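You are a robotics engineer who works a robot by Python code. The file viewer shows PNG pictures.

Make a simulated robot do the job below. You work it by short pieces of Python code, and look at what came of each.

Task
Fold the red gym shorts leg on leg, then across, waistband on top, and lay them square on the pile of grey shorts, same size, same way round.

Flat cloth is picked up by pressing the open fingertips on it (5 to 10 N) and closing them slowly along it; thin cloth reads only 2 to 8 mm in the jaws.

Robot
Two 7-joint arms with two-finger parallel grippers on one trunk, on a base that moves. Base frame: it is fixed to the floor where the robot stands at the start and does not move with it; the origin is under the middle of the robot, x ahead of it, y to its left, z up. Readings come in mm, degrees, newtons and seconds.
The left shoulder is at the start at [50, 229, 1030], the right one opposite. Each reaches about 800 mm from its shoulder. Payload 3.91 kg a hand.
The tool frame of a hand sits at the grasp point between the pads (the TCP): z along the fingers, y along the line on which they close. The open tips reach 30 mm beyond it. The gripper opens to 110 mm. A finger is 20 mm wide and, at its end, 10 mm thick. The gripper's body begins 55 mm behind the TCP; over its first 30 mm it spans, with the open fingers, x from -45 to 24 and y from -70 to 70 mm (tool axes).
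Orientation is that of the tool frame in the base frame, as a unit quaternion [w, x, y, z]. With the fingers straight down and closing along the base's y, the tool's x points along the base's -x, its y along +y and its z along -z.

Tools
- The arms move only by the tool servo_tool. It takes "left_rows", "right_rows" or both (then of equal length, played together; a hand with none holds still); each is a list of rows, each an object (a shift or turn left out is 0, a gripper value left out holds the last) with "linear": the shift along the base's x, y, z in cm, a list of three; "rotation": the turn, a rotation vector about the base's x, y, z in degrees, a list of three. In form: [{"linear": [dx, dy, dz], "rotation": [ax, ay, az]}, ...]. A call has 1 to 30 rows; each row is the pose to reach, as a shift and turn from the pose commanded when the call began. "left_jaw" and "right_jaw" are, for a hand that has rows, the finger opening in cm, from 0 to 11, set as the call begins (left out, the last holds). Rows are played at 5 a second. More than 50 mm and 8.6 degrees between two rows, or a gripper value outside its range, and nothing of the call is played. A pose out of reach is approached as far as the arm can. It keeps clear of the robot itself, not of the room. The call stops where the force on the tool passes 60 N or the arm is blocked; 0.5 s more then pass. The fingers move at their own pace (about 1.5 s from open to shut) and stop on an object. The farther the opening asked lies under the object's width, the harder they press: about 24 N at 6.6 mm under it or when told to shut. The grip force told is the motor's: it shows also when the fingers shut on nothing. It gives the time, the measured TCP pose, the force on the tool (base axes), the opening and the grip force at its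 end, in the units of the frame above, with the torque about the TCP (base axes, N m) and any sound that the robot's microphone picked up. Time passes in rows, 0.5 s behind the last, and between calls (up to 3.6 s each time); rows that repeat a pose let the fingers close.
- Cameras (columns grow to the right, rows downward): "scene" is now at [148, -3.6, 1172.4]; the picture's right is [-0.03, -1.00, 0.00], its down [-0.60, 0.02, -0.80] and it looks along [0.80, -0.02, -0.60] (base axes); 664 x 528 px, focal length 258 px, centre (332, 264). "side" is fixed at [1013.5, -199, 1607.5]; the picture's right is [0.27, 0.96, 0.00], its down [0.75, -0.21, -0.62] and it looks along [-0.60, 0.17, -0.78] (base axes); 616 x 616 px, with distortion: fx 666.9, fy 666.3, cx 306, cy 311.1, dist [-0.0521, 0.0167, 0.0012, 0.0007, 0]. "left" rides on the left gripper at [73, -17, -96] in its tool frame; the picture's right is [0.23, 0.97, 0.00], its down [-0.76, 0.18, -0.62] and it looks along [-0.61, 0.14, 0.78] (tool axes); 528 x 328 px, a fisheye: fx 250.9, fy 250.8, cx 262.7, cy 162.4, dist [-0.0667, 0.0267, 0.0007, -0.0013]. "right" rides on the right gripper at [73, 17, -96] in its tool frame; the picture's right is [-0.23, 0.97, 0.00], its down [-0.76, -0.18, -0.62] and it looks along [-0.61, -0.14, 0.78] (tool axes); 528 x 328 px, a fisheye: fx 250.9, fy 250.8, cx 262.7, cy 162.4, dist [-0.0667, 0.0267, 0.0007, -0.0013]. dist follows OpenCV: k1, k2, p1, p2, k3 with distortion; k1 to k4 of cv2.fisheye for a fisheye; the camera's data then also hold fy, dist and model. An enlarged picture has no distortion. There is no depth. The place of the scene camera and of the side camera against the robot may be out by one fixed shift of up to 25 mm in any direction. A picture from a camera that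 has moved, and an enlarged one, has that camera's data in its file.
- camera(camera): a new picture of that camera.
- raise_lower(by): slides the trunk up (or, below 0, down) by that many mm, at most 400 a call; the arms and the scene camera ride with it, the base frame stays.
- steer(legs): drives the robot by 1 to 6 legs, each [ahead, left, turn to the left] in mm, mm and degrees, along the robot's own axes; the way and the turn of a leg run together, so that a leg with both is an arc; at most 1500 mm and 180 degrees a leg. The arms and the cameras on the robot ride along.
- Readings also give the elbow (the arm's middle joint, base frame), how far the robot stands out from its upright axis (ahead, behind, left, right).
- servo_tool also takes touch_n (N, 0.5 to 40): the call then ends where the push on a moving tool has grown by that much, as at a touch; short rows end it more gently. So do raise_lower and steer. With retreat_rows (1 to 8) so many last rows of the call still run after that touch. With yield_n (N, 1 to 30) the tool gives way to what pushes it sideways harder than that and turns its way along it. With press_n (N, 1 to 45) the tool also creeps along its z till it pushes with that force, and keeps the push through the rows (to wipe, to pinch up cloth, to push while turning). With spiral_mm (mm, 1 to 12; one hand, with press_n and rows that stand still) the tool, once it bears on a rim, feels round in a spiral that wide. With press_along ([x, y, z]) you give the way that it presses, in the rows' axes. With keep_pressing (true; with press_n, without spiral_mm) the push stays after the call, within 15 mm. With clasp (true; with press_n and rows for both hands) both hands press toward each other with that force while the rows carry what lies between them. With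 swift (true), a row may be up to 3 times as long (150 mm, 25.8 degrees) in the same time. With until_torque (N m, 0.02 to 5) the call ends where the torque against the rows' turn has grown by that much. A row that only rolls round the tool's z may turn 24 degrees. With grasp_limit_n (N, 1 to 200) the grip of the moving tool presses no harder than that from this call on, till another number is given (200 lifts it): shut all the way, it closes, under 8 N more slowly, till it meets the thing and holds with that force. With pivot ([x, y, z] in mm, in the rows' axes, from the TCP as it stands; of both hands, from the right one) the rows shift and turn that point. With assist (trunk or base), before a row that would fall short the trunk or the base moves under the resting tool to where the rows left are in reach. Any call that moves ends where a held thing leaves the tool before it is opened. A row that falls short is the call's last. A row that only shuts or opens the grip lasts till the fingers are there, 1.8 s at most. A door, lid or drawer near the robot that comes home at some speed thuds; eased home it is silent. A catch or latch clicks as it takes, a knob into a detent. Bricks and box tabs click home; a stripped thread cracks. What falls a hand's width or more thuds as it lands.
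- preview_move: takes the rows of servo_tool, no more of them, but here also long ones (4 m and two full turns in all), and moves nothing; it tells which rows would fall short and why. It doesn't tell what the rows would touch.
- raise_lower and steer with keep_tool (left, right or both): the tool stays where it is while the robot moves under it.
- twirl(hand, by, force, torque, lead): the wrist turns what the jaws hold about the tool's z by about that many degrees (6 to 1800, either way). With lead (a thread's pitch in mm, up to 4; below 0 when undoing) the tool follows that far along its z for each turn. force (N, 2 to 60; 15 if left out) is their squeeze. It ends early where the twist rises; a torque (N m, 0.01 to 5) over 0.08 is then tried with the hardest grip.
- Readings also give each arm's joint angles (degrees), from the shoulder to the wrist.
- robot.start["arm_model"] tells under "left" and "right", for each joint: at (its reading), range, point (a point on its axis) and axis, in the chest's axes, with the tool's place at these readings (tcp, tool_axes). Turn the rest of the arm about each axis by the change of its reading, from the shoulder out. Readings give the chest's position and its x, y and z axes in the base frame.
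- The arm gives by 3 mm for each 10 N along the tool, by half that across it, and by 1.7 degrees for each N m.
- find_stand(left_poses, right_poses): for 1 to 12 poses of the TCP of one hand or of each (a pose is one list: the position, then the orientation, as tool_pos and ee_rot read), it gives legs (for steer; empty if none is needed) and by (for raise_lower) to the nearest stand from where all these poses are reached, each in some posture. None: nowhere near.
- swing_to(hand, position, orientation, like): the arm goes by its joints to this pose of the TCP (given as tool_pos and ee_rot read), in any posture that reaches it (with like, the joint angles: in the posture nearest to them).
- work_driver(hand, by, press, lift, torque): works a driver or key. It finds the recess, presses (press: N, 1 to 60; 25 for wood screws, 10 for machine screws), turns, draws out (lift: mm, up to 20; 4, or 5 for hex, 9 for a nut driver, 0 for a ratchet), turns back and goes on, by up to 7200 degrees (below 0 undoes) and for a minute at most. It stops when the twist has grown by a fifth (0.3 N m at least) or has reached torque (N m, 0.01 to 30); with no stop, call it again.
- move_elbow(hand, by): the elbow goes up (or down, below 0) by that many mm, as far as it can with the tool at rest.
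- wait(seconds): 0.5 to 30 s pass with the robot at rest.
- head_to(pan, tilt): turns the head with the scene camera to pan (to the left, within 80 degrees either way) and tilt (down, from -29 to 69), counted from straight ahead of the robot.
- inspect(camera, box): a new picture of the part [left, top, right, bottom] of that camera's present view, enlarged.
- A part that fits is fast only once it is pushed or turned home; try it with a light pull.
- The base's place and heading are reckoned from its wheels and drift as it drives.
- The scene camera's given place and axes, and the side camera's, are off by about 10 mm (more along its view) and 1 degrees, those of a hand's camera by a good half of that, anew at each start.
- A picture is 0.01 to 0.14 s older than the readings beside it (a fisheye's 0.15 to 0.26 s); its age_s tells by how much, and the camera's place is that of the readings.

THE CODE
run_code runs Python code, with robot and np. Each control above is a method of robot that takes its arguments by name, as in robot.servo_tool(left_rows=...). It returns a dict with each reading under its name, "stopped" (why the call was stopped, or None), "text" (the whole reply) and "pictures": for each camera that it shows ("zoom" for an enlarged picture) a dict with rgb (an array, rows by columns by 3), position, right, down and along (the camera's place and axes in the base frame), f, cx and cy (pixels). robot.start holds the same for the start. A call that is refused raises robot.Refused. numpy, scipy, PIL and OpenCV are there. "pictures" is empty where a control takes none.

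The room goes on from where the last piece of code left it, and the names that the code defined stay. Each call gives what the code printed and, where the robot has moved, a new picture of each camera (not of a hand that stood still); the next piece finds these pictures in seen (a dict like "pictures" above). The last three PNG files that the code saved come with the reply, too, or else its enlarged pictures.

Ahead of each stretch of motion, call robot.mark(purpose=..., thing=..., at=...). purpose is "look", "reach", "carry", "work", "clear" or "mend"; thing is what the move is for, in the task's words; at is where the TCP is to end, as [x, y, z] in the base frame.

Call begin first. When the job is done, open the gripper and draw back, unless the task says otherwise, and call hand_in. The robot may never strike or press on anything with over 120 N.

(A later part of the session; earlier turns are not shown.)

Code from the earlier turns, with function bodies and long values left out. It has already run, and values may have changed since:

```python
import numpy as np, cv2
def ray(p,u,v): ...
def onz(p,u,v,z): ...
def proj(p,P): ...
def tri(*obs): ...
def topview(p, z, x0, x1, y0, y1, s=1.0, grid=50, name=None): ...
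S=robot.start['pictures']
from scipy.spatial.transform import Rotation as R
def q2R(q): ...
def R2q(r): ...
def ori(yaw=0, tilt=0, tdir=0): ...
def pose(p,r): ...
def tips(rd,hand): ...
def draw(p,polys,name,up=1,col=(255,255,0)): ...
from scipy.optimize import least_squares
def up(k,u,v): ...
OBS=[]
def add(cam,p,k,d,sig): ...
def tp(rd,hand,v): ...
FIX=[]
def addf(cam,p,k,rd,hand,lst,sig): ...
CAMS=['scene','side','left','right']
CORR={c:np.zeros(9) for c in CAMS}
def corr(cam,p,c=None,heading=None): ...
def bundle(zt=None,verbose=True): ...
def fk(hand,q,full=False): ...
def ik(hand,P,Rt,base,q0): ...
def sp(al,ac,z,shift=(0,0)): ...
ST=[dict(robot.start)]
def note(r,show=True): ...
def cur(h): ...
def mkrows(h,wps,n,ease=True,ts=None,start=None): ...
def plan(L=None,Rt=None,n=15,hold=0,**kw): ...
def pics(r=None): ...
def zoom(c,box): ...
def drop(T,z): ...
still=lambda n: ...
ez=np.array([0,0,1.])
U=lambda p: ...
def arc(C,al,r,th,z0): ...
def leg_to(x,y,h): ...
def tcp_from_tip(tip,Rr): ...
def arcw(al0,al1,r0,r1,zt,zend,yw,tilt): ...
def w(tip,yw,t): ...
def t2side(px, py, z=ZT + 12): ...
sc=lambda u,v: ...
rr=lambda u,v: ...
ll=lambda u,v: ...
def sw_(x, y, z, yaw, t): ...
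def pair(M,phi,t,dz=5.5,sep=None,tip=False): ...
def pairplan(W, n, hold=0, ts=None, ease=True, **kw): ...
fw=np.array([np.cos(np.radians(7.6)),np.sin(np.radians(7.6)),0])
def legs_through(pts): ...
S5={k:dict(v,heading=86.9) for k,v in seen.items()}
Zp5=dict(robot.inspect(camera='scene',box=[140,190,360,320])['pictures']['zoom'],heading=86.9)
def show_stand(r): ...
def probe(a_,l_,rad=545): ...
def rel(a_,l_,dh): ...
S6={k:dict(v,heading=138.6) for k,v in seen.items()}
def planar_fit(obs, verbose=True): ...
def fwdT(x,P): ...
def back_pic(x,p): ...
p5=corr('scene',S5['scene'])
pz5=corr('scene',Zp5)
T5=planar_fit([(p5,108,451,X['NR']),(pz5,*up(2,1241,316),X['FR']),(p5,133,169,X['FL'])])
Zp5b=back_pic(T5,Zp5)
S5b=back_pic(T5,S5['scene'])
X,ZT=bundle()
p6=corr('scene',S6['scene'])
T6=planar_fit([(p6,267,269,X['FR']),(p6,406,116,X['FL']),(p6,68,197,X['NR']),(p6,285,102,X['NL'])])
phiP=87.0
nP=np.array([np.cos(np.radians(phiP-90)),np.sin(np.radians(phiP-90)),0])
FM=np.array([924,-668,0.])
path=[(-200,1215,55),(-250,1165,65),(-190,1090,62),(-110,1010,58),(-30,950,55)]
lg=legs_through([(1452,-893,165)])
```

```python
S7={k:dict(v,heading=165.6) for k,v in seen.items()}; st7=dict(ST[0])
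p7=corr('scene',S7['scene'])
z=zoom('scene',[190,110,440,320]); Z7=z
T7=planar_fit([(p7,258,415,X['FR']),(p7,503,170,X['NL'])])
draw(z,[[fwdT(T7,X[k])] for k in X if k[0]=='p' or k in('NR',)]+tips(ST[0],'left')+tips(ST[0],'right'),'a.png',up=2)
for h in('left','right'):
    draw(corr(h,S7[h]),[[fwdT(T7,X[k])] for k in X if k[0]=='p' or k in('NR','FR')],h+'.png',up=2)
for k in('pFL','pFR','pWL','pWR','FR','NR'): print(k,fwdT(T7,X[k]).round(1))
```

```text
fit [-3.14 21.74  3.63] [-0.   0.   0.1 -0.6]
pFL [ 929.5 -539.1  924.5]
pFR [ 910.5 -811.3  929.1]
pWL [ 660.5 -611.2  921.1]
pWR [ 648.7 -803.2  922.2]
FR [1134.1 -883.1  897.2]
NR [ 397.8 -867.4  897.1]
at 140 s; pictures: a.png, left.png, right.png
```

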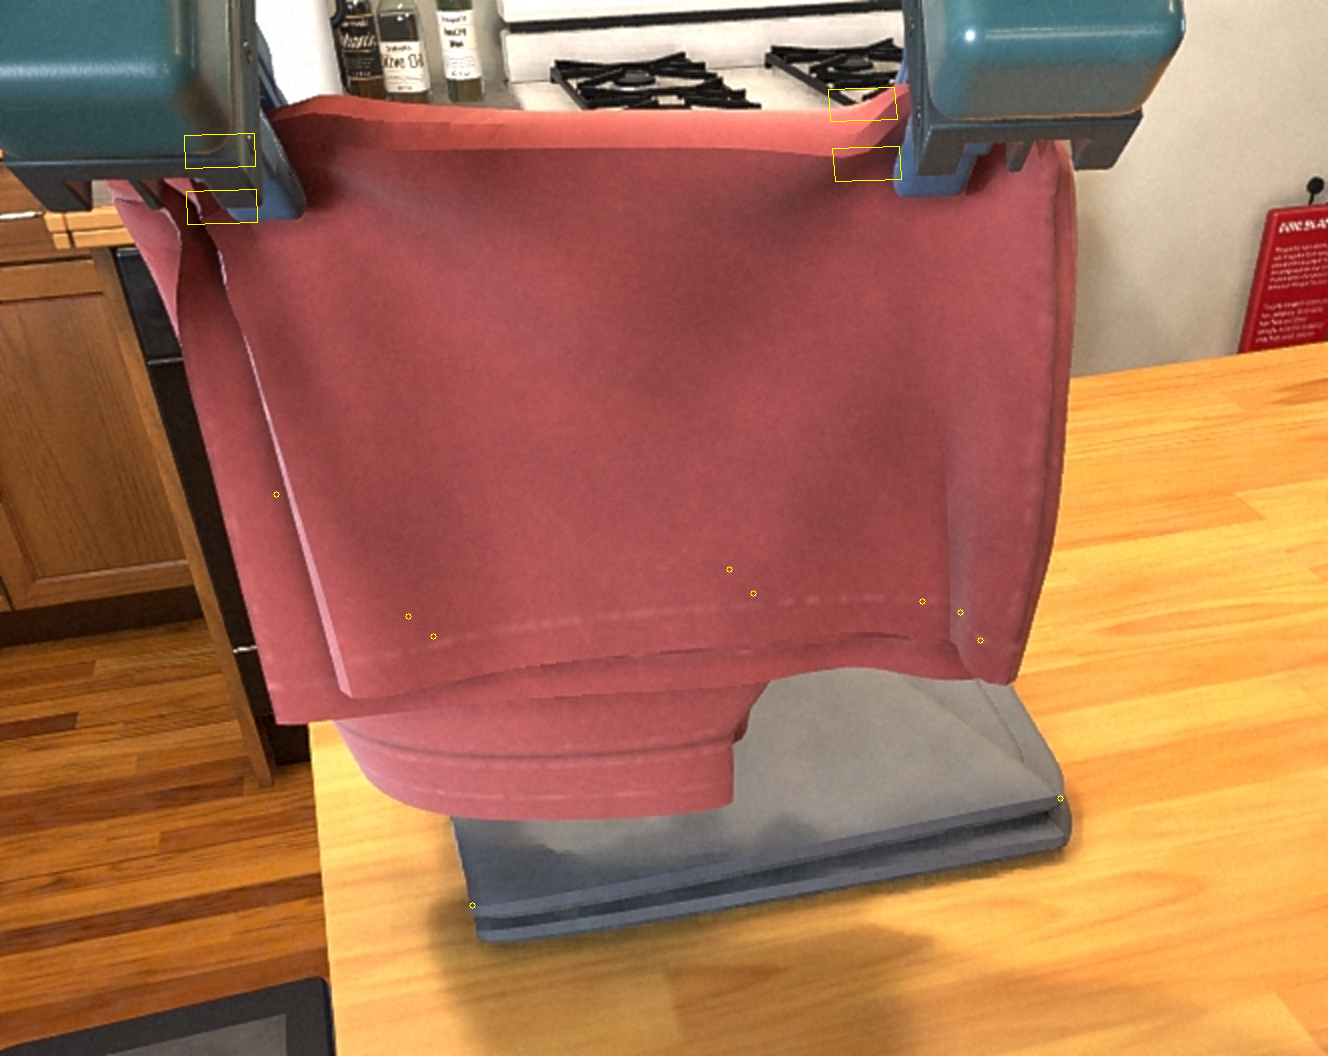

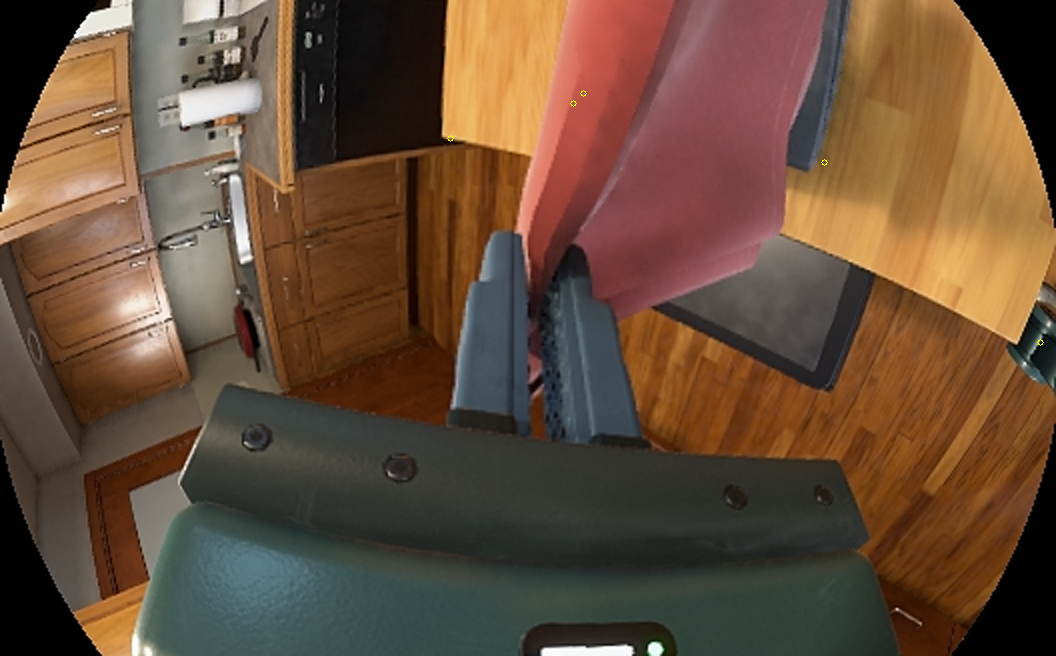

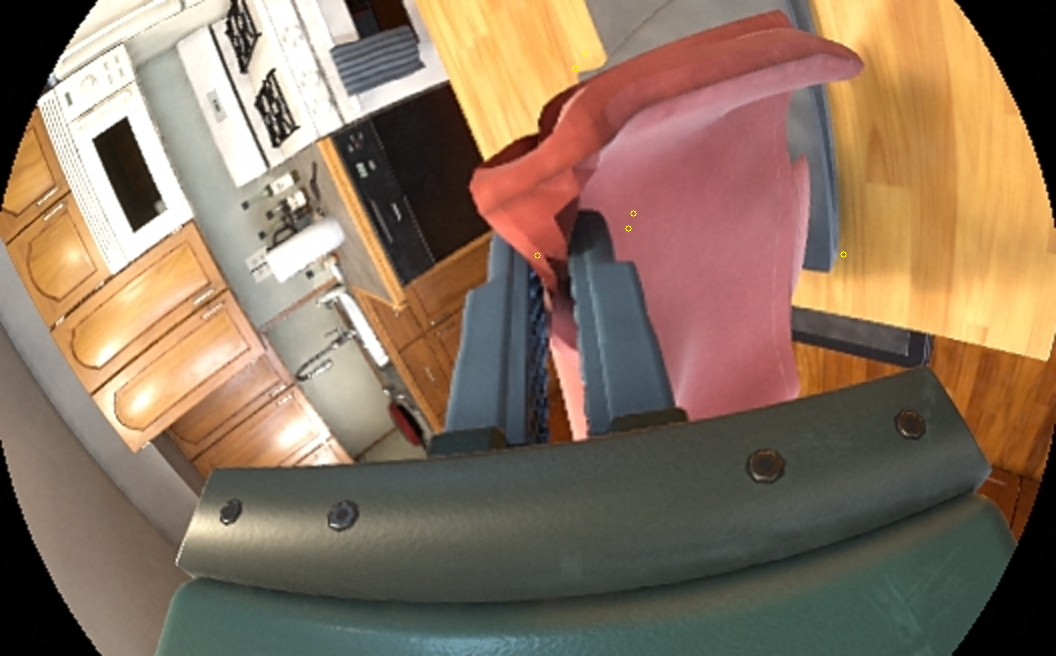

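```python
def corr(cam,p,c=None,heading=None):
    c=CORR[cam] if c is None else c
    M=np.stack([p['right'],p['down'],p['along']],1).astype(float)
    U_,_,Vt=np.linalg.svd(M); M=U_@Vt
    M2=M@R.from_rotvec(np.radians(c[3:6])).as_matrix()
    q=dict(p); q['position']=p['position']+M@c[:3]+c[6:9]*(cam in('scene','side'))
    q['right'],q['down'],q['along']=M2.T
    return q
OB2=[o+(0,) for o in OBS if o[1] is not Zp5b and o[1] is not S5b]
def add2(cam,p,k,d,sig,fr):
    for key,(u,v) in d.items(): OB2.append((cam,p,key,up(k,u,v),sig,fr))
add2('scene',Zp5,2,dict(pWL=(115,634),pWR=(440,815),pFL=(497,300),pFR=(900,432),pH1=(133,487),pH2=(139,468),pWR2=(428,838),FR=(1241,316)),4,1)
add2('scene',S5['scene'],1,dict(NR=(108,451),FL=(133,169)),1.0,1)
add2('scene',S6['scene'],1,dict(FR=(267,269),FL=(406,116),NR=(68,197),NL=(285,102)),1.0,2)
Z7r=dict(robot.inspect(camera='scene',box=[190,110,440,320])['pictures']['zoom'])
add2('scene',S7['scene'],1,dict(FR=(258,415),NL=(503,170)),1.0,3)
add2('scene',Z7r,2,dict(pFR=(475,910),pFL=(1056,797)),4,3)
add2('left',S7['left'],2,dict(NR=(443,138),FR=(1019,341)),1.5,3)
add2('right',S7['right'],2,dict(FR=(1049,360),pWL=(580,72)),1.5,3)
addf('scene',Z7r,2,st7,'left',[([0,(6.9/2+10)*1,30],(267,219))],6)
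addf('scene',Z7r,2,st7,'right',[([0,(8.4/2+10)*1,30],(930,195))],6)
print(tp(st7,'left',[0,13,30]),tp(st7,'left',[0,-13,30]))
def bundle2(nfr):
    keys=sorted({o[2] for o in OB2}); X0=[X[k] if k in X else onz(*[(o[1],)+o[3] for o in OB2 if o[2]==k][0],925) for k in keys]
    x0=np.concatenate([np.concatenate([CORR[c] for c in CAMS]),np.ravel(X0),np.zeros(3*nfr),[897]])
    def un(x): return {c:x[9*i:9*i+9] for i,c in enumerate(CAMS)},dict(zip(keys,x[36:36+3*len(keys)].reshape(-1,3))),[np.zeros(3)]+list(x[36+3*len(keys):-1].reshape(-1,3))
    def f(x):
        C,Xx,Ts=un(x); r=[]; cache={}
        def cp(cam,p):
            if id(p) not in cache: cache[id(p)]=corr(cam,p,C[cam])
            return cache[id(p)]
        for cam,p,k,uv,s,fr in OB2: r+=list((proj(cp(cam,p),fwdT(Ts[fr],Xx[k]) if fr else Xx[k])[0]-uv)/s)
        for cam,p,P,uv,s in FIX: r+=list((proj(cp(cam,p),P)[0]-uv)/s)
        for c in CAMS: r+=list(C[c]/([6,6,10,.7,.7,.7,12,12,12] if c in('scene','side') else [4,4,6,.5,.5,.5,1,1,1]))
        for k in ('NL','NR','FL','FR'): r.append((Xx[k][2]-x[-1])/0.3)
        for k in ('ho','hin','hif','cr','wn','sw','notch'): r.append((Xx[k][2]-x[-1]-8)/4)
        r.append(((Xx['NL']-Xx['NR'])@(Xx['FL']-Xx['NL']))/1200/2); r+=list(((Xx['FL']-Xx['NL'])-(Xx['FR']-Xx['NR']))[:2]/2)
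        r.append((x[-1]-897.5)/2)
        return np.array(r)
    so=least_squares(f,x0,loss='soft_l1',x_scale='jac',max_nfev=40)
    C,Xx,Ts=un(so.x)
    for c in CAMS: CORR[c]=C[c]; print(c,C[c].round(2))
    print('z',so.x[-1],'cost',so.cost,len(so.fun),'max',np.abs(so.fun).max(),[t.round(1) for t in Ts])
    print([(o[0],o[2],so.fun[2*i:2*i+2].round(1).tolist()) for i,o in enumerate(OB2) if o[5]>=3], so.fun[2*len(OB2)+2*len(FIX)-4:2*len(OB2)+2*len(FIX)].round(1))
    return Xx,Ts
X,Ts=bundle2(3); T7=Ts[3]
for k in('pFL','pFR','pWL','pWR','pH1','pH2','FR','NR'): print(k,fwdT(T7,X[k]).round(1))
```

```text
[ 901.3607653  -842.70616967 1205.08681528] [ 884.57415549 -838.25232094 1224.4355352 ]
scene [ 6.    4.27  3.29  0.21 -0.1   0.95 -6.88 -6.23 -6.87]
side [ 1.05  0.25  7.86  0.28  0.03  0.19 -3.61  5.89 -9.78]
left [-1.83 -2.28 -6.79 -0.32 -0.32  1.07  0.    0.    0.  ]
right [-5.3   0.95  6.91 -0.51 -0.6  -0.61  0.   -0.   -0.  ]
z 896.8698768009883 cost 38.524245164237 289 max 2.8530310276797386 [array([0., 0., 0.]), array([ 3.3, 11.6,  1.1]), array([-10.3,  21.7,   2.8]), array([-13.1,  13.7,   3.6])]
[('scene', 'FR', [-0.1, -0.5]), ('scene', 'NL', [0.8, -0.2]), ('scene', 'pFR', [-0.2, -0.2]), ('scene', 'pFL', [0.6, 0.1]), ('left', 'NR', [0.3, 0.8]), ('left', 'FR', [0.3, 1.4]), ('right', 'FR', [0.9, -1.1]), ('right', 'pWL', [-2.4, 1.9])] [-0.2  1.1 -0.7 -0.7]
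pFL [ 916.8 -550.5  925. ]
pFR [ 897.8 -822.1  928.5]
pWL [ 649.4 -620.2  920. ]
pWR [ 635.2 -812.   921.9]
pH1 [ 721.7 -526.   919.1]
pH2 [ 735.9 -508.   915.7]
FR [1118.6 -895.3  896.9]
NR [ 383.4 -874.6  896.9]
at 140 s; pictures: 405_zoom.png
```

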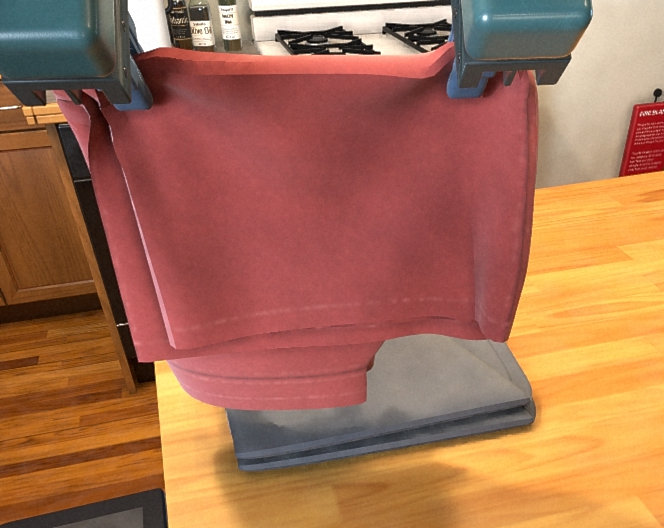

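```python
sd=corr('side',S['side']); tipM=np.array([158.5,-39.9,1215])+560*fw; lf=np.array([-fw[1],fw[0],0])
p7=corr('scene',S7['scene']); Z7=corr('scene',Z7r)
# the same hang seen by the side camera (at the near side) and the scene camera (now): join in the robot's frame
def to_robot(p,b):
    Ri=R.from_euler('z',-b[2],degrees=True); q=dict(p); q['position']=Ri.apply(p['position']-[b[0],b[1],0])
    for k in('right','down','along'): q[k]=Ri.apply(p[k])
    return q
sdR=to_robot(sd,(158.6,-40.3,7.6)); scR=to_robot(Z7,(1459.5,-888.3,165.6))
for nm,a_,b_ in [('waist side end (inner)',(416,461),(733,803)),('waist side end (outer)',(441,486),(742,738)),('waist centre',(573,447),(372,783)),('hem outer corner inner leg',(314,457),(1012,684)),]:
    print(nm,tri((sdR,*a_),(scR,*up(2,*b_))))
print('tips at 560 ahead, z 1215')
phiP=86.5
nP=np.array([np.cos(np.radians(phiP-90)),np.sin(np.radians(phiP-90)),0]); eP=np.array([-nP[1],nP[0],0])
FM=np.array([911,-683,0.])
for s,t,z_ in [(-225,65,1200),(-235,65,1190),(-245,68,1190),(-255,72,1185),(-265,75,1185)]:
    pl=pairplan([(FM+s*nP+z_*ez,phiP,t)],n=14,tip=True)
    print(s,t,robot.preview_move(**pl)['text'][:400])
```

```text
waist side end (inner) (array([580.9, -35.8, 959.6]), [1.0, 1.0])
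waist side end (outer) (array([617.3, -36.8, 969.9]), [7.6, 7.6])
waist centre (array([630.6, 127.3, 947.7]), [4.0, 4.0])
hem outer corner inner leg (array([ 563.1, -144.3, 1023.9]), [1.7, 1.7])
tips at 560 ahead, z 1215
-225 65 every row is in reach
-235 65 every row is in reach
-245 68 every row is in reach
-255 72 every row is in reach
-265 75 every row is in reach
at 140 s; pictures: scene, side
```

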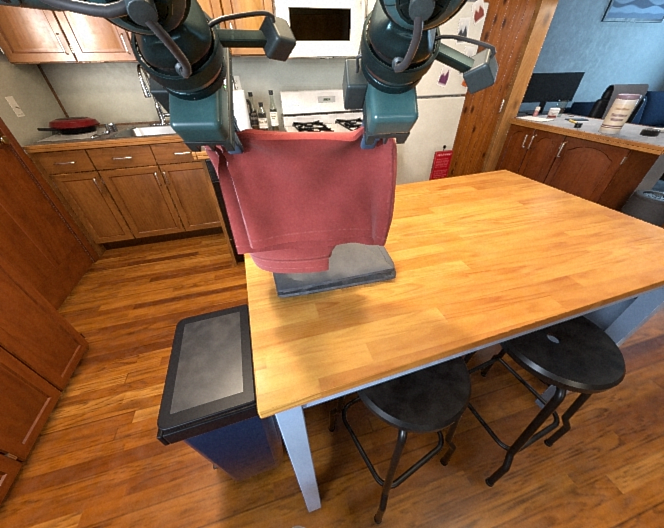

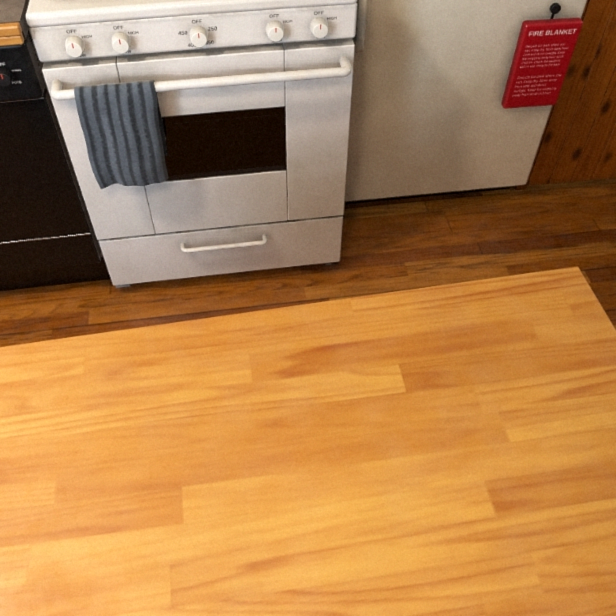

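```python
FM=np.array([911,-682,0.])
def wp(s,z_,t,e=0,dphi=0): return (FM+s*nP+e*eP+z_*ez,phiP+dphi,t)
W=[wp(-130,1222,58,-25,-3),wp(-258,1198,71)]
pl=pairplan(W,n=15,hold=2,tip=True)
pv=robot.preview_move(**pl)['text']; print(pv)
if 'every row' in pv:
    robot.mark(purpose='carry',thing='folded red gym shorts onto the grey pile',at=pair(*wp(-30,952,55),tip=True)[0][0].tolist())
    note(robot.servo_tool(**pl))
    z=zoom('scene',[230,120,450,320]); PT=[[fwdT(T7,X[k])] for k in X if k[0]=='p']
    draw(z,PT+tips(ST[0],'left')+tips(ST[0],'right'),'a.png',up=2)
    for h in('left','right'): draw(corr(h,robot.camera(camera=h)['pictures'][h]),PT,h+'.png',up=2)
```

```text
every row is in reach
t 144.7 stopped None base [1458.4, -890.1, 165.6] chest [1458.6, -888.1, 1179.2] out [860.0, 300.0, 300.0, 300.0]
  left [676.8, -762.8, 1208.1] [-0.423, 0.593, 0.557, -0.397] F [-0.2, 0.3, -1.3] gap 6.9 12.5 q [105.3, -5.5, -114.1, 29.1, -122.3, 46.5, -21.4]
  right [687.8, -573.2, 1214.0] [-0.422, 0.593, 0.557, -0.399] F [0.3, -0.4, -2.0] gap 8.4 19.1 q [100.4, -4.1, -109.4, 7.5, -69.6, 26.6, 91.1]
at 146 s; pictures: scene, right, left, side, a.png, left.png, right.png
```

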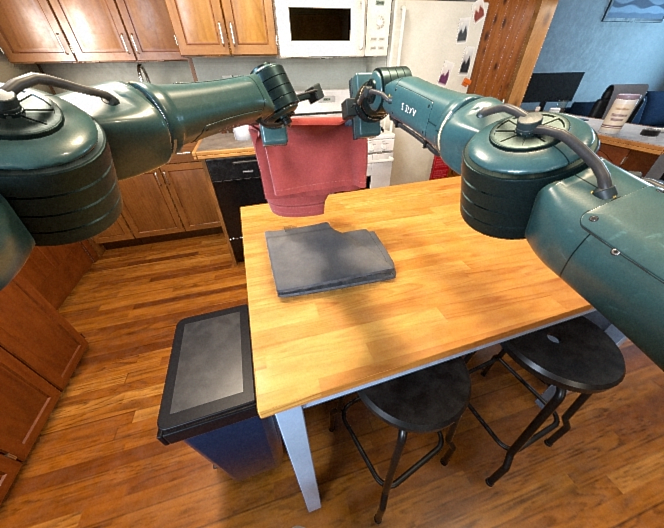

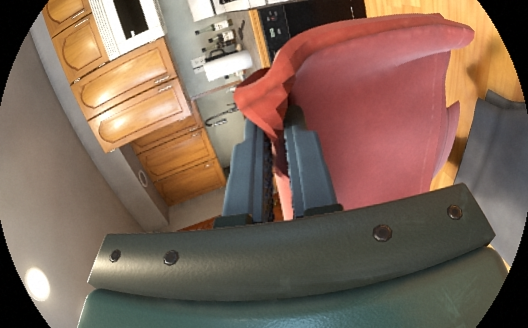

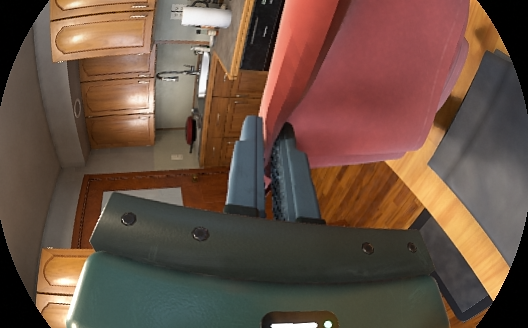

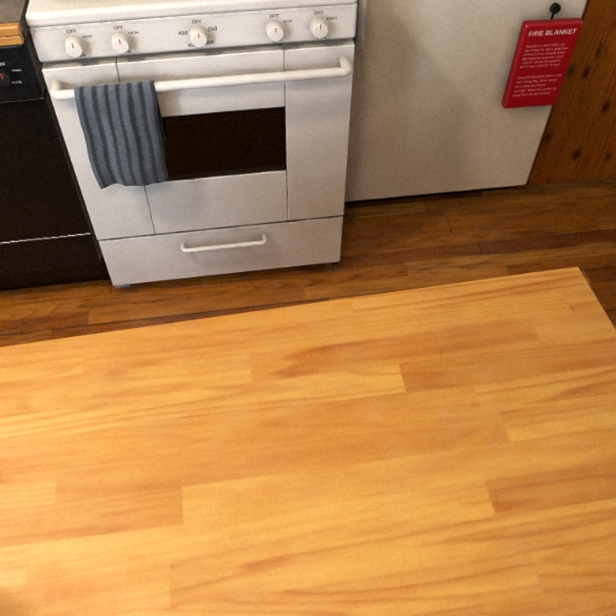

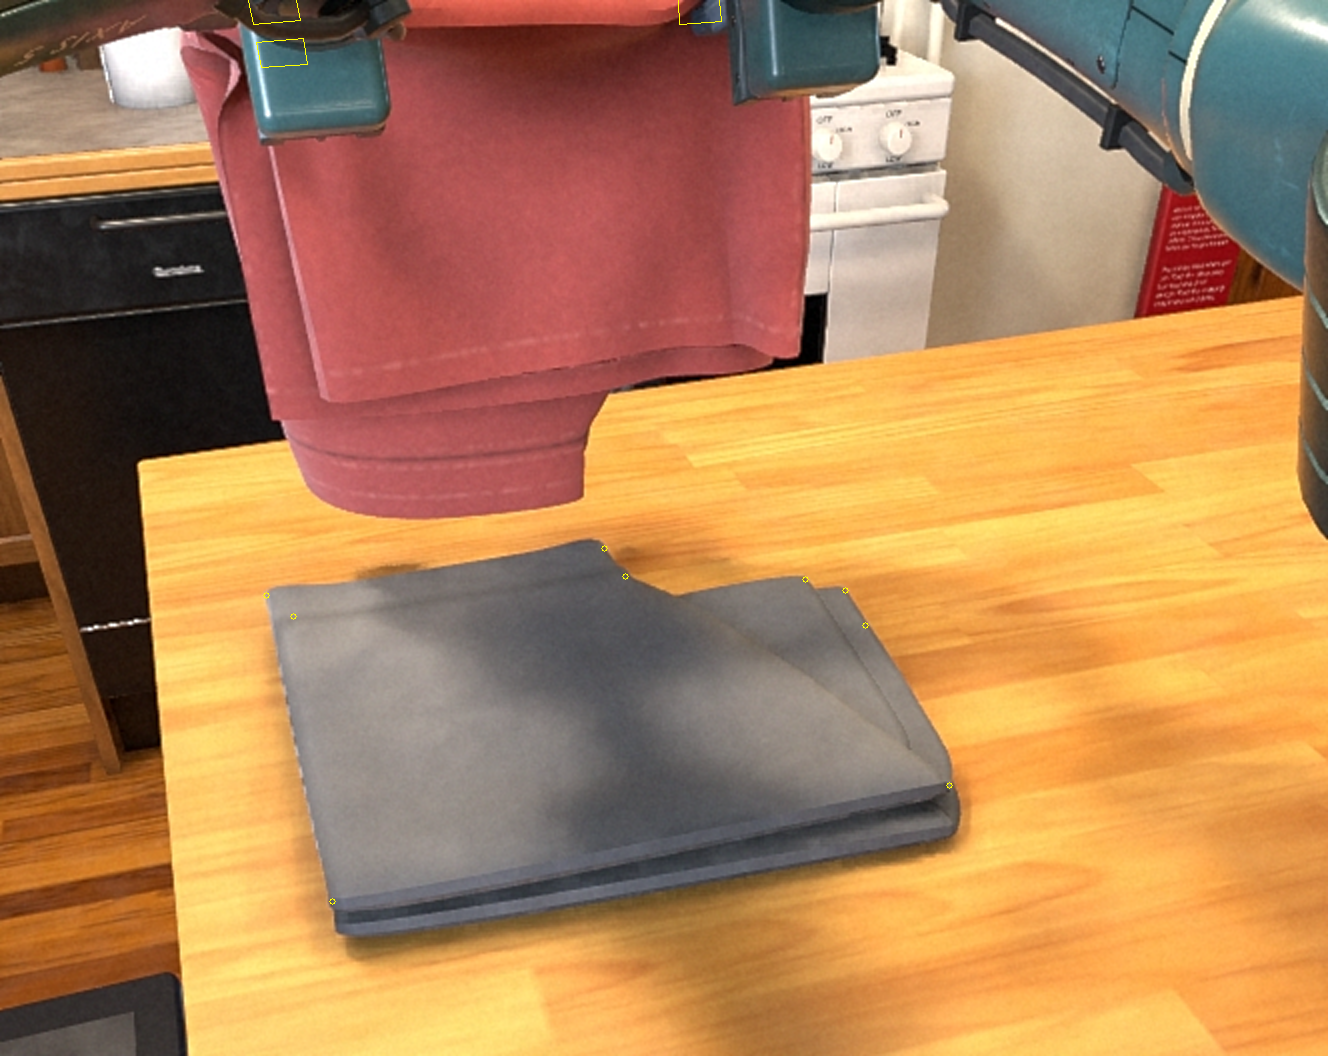

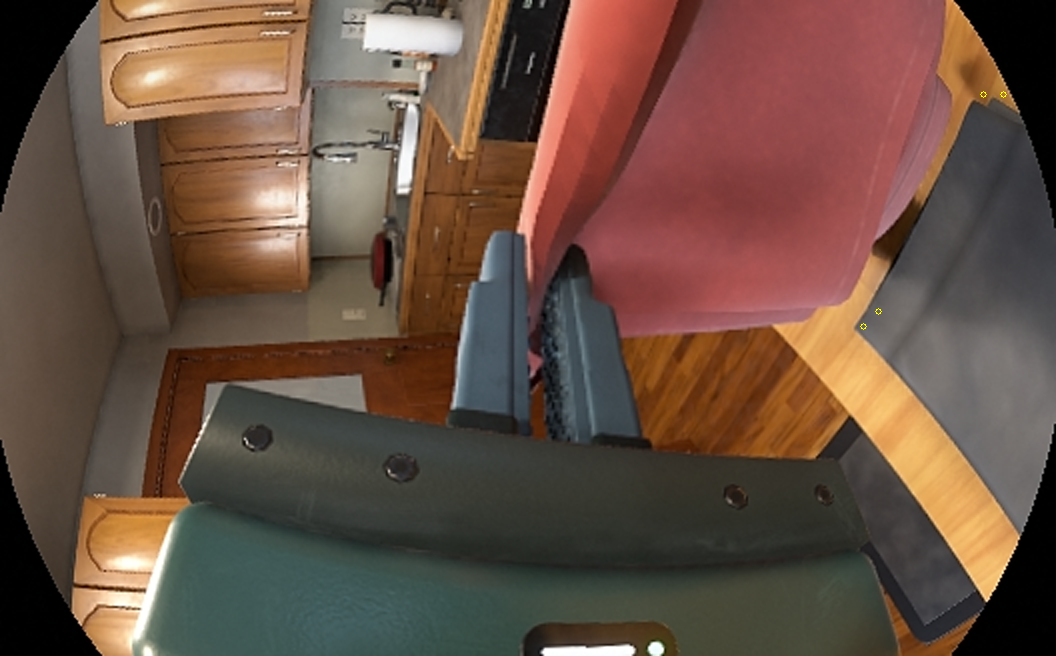

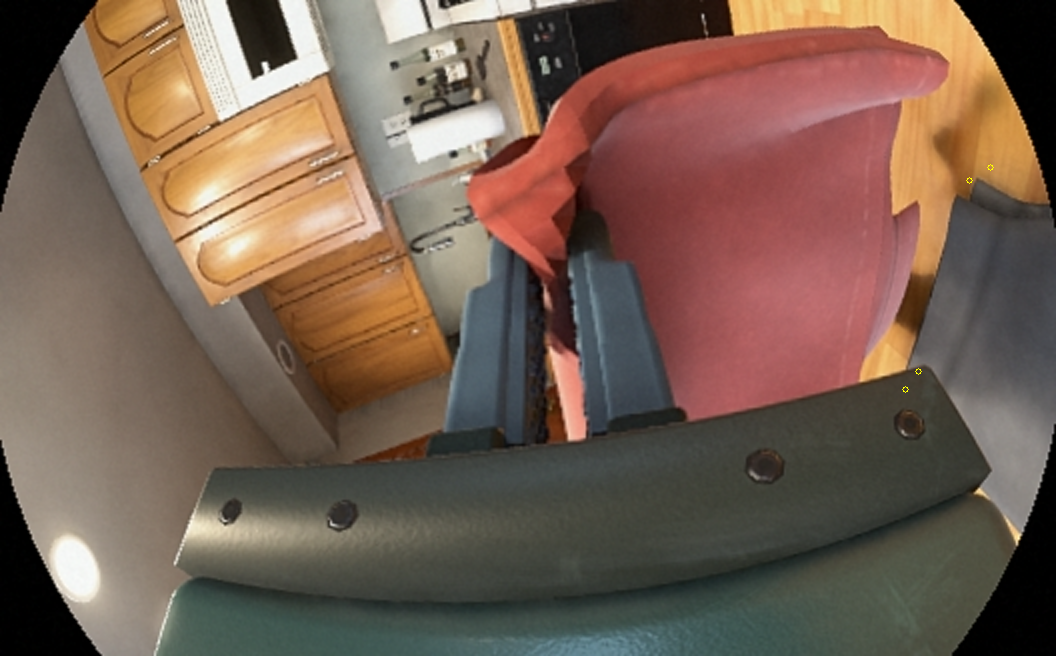

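```python
Z8r=dict(robot.inspect(camera='scene',box=[230,120,450,320])['pictures']['zoom']); S8=dict(seen)
add2('scene',Z8r,2,dict(pWR=(267,589),pWL=(598,541),pH1=(803,577),pH2=(845,588),NR=(139,462),pFR=(334,903),pFL=(946,785)),4,3)
add2('left',S8['left'],2,dict(pWR=(856,328),pWL=(976,100),NR=(773,325)),1.5,3)
add2('right',S8['right'],2,dict(pWL=(955,196)),1.5,3)
X,Ts=bundle2(3); T7=Ts[3]
for k in('pFL','pFR','pWL','pWR','pH1','pH2','FR','NR'): print(k,fwdT(T7,X[k]).round(1))
topview(corr('scene',Z8r),924,580,980,-880,-460,s=2,name='ref.png')
W=[wp(-251,1152,70),wp(-231,1114,67),wp(-185,1083,63),wp(-160,1062,62)]
pl=pairplan(W,n=14,tip=True)
pv=robot.preview_move(**pl)['text']; print(pv)
if 'every row' in pv:
    note(robot.servo_tool(**pl))
    z=zoom('scene',[230,120,450,320]); PT=[[fwdT(T7,X[k])] for k in X if k[0]=='p']
    draw(z,PT,'a.png',up=2)
```

```text
scene [ 6.48  4.69  4.02  0.17 -0.3   0.8  -7.24 -6.95 -6.02]
side [  1.28   0.25   8.72   0.36  -0.03   0.08  -3.73   7.23 -10.8 ]
left [-2.   -1.77 -6.9  -0.14 -0.22  0.99 -0.   -0.    0.  ]
right [-5.77  1.16  6.77 -0.44 -0.42 -0.72 -0.   -0.   -0.  ]
z 897.1626825722323 cost 104.41822353291353 311 max 31.289022465106086 [array([0., 0., 0.]), array([0.1, 5.4, 1.2]), array([-11.2,  11.9,   2.9]), array([-12.8,   5.6,   3.7])]
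[('scene', 'FR', [0.2, -0.5]), ('scene', 'NL', [0.3, -0.3]), ('scene', 'pFR', [-0.2, -0.2]), ('scene', 'pFL', [0.3, 0.0]), ('left', 'NR', [0.3, 2.2]), ('left', 'FR', [0.0, 2.1]), ('right', 'FR', [0.5, -0.4]), ('right', 'pWL', [-2.8, 4.0]), ('scene', 'pWR', [-0.1, 0.2]), ('scene', 'pWL', [0.0, 0.3]), ('scene', 'pH1', [-0.1, -0.0]), ('scene', 'pH2', [-0.3, 0.0]), ('scene', 'NR', [-1.4, 0.6]), ('scene', 'pFR', [-0.3, -0.3]), ('scene', 'pFL', [0.0, -0.1]), ('left', 'pWR', [0.7, 0.4]), ('left', 'pWL', [0.1, 0.2]), ('left', 'NR', [-31.3, -28.6]), ('right', 'pWL', [2.7, -2.1])] [ 0.4  1.  -0.1 -0.8]
pFL [ 915.5 -554.1  925.5]
pFR [ 898.2 -824.3  928.9]
pWL [ 647.5 -626.2  922.6]
pWR [ 634.3 -814.8  924. ]
pH1 [ 720.2 -530.9  920.2]
pH2 [ 734.3 -512.6  916.8]
FR [1119.  -896.   897.2]
NR [ 385.5 -878.8  897.2]
every row is in reach
t 150.0 stopped None base [1458.4, -890.1, 165.6] chest [1458.7, -888.1, 1179.7] out [760.0, 300.0, 310.0, 420.0]
  left [771.3, -769.2, 1077.0] [-0.373, 0.625, 0.588, -0.353] F [-0.3, 0.5, -1.0] gap 6.9 12.6 q [106.6, 6.0, -120.7, 69.6, -131.2, 59.7, 7.2]
  right [783.8, -578.7, 1080.6] [-0.378, 0.623, 0.587, -0.352] F [0.1, -0.3, -1.2] gap 8.4 19.0 q [99.2, 26.2, -108.1, 71.1, -132.8, 34.6, 155.9]
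at 150 s; pictures: scene, right, left, side, ref.png, a.png
```

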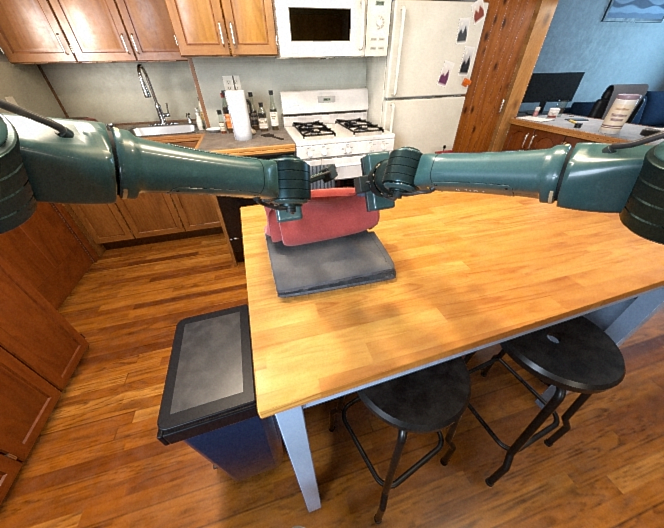

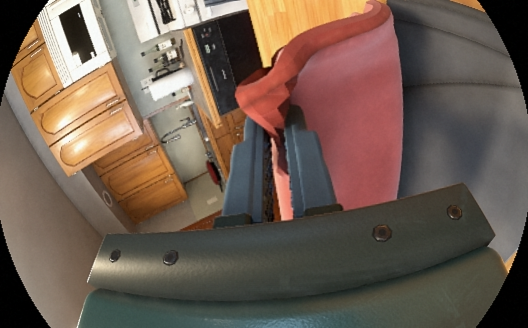

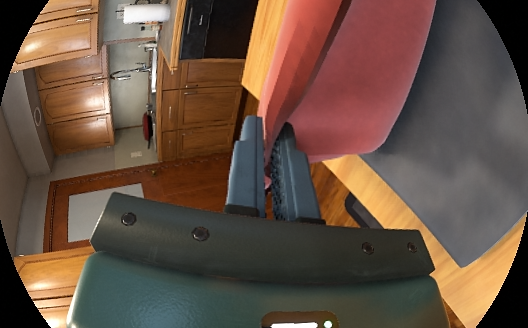

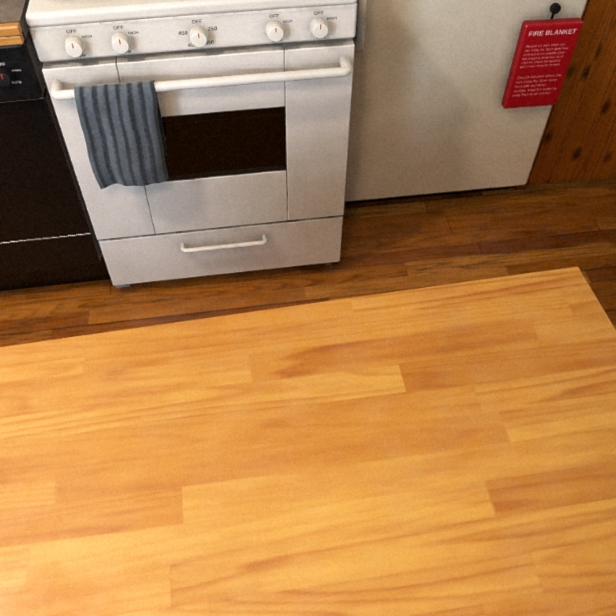

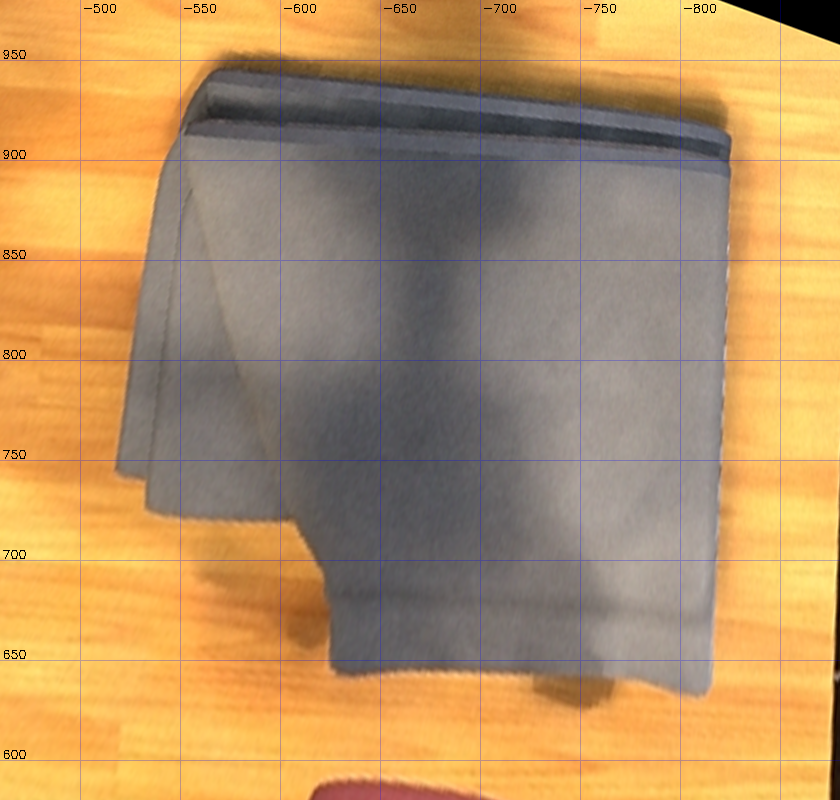

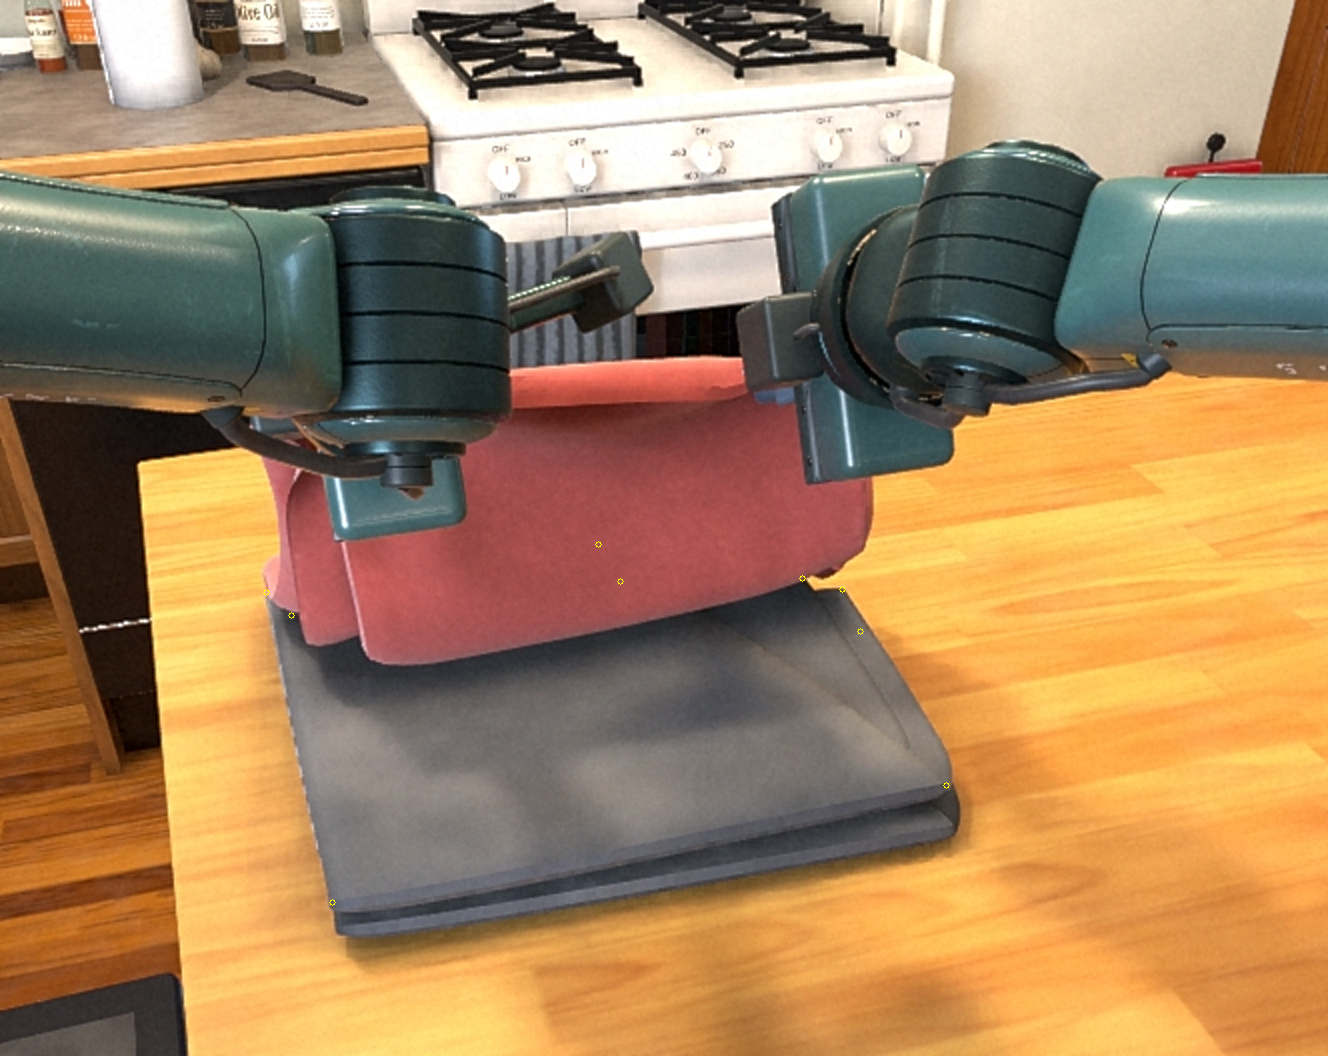

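```python
OB2[:]=[o for o in OB2 if not (o[0]=='left' and o[1] is S8['left'] and o[2]=='NR')]
X,Ts=bundle2(3); T7=Ts[3]
for k in('pFL','pFR','pWL','pWR'): print(k,fwdT(T7,X[k]).round(1))
W=[wp(-110,1016,58,-2),wp(-48,964,53,-3)]
pl=pairplan(W,n=12,hold=1,tip=True)
pv=robot.preview_move(**pl)['text']; print(pv)
if 'every row' in pv:
    note(robot.servo_tool(**pl))
    z=zoom('scene',[230,170,450,350]); PT=[[fwdT(T7,X[k])] for k in X if k[0]=='p']
    draw(z,PT+tips(ST[0],'left')+tips(ST[0],'right'),'a.png',up=2)
    for h in('left','right'): draw(corr(h,robot.camera(camera=h)['pictures'][h]),PT,h+'.png',up=2)
```

```text
scene [ 6.29  4.38  3.47  0.19 -0.28  0.84 -7.03 -7.01 -6.55]
side [ 1.210e+00  2.600e-01  8.180e+00  3.200e-01  1.000e-02  8.000e-02
 -3.530e+00  6.780e+00 -1.022e+01]
left [-2.04 -2.18 -7.01 -0.29 -0.2   1.01  0.    0.    0.  ]
right [-5.75  1.02  6.72 -0.49 -0.43 -0.68 -0.    0.   -0.  ]
z 897.14716875558 cost 45.82509792934492 309 max 3.891141499266098 [array([0., 0., 0.]), array([0.3, 7.5, 1.3]), array([-13.1,  13.4,   2.8]), array([-14.5,   6.7,   3.6])]
[('scene', 'FR', [0.2, -0.5]), ('scene', 'NL', [0.6, -0.3]), ('scene', 'pFR', [-0.2, -0.2]), ('scene', 'pFL', [0.3, 0.0]), ('left', 'NR', [-0.0, 1.5]), ('left', 'FR', [-0.1, 2.1]), ('right', 'FR', [0.5, -0.5]), ('right', 'pWL', [-2.8, 3.9]), ('scene', 'pWR', [-0.2, 0.3]), ('scene', 'pWL', [0.0, 0.4]), ('scene', 'pH1', [-0.1, -0.0]), ('scene', 'pH2', [-0.3, 0.0]), ('scene', 'NR', [-1.2, 0.5]), ('scene', 'pFR', [-0.3, -0.3]), ('scene', 'pFL', [-0.0, -0.1]), ('left', 'pWR', [0.5, 0.1]), ('left', 'pWL', [-0.0, 0.0]), ('right', 'pWL', [2.7, -2.5])] [ 0.4  1.  -0.1 -0.7]
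pFL [ 915.5 -554.   925.4]
pFR [ 897.4 -824.5  928.6]
pWL [ 647.1 -626.   922.2]
pWR [ 633.6 -815.   923.6]
every row is in reach
t 153.1 stopped None base [1458.4, -890.1, 165.6] chest [1458.6, -888.3, 1180.9] out [660.0, 300.0, 320.0, 480.0]
  left [881.2, -778.4, 981.5] [-0.326, 0.652, 0.612, -0.308] F [-1.5, 0.3, -0.4] gap 6.7 13.0 q [102.8, 8.4, -121.9, 91.5, -134.5, 70.4, 22.7]
  right [892.3, -589.3, 987.8] [-0.323, 0.654, 0.611, -0.306] F [-0.2, 0.4, -1.4] gap 8.4 18.6 q [85.3, 40.5, -97.8, 97.0, -144.3, 49.5, 159.8]
at 153 s; pictures: scene, right, left, side, a.png, left.png, right.png
```

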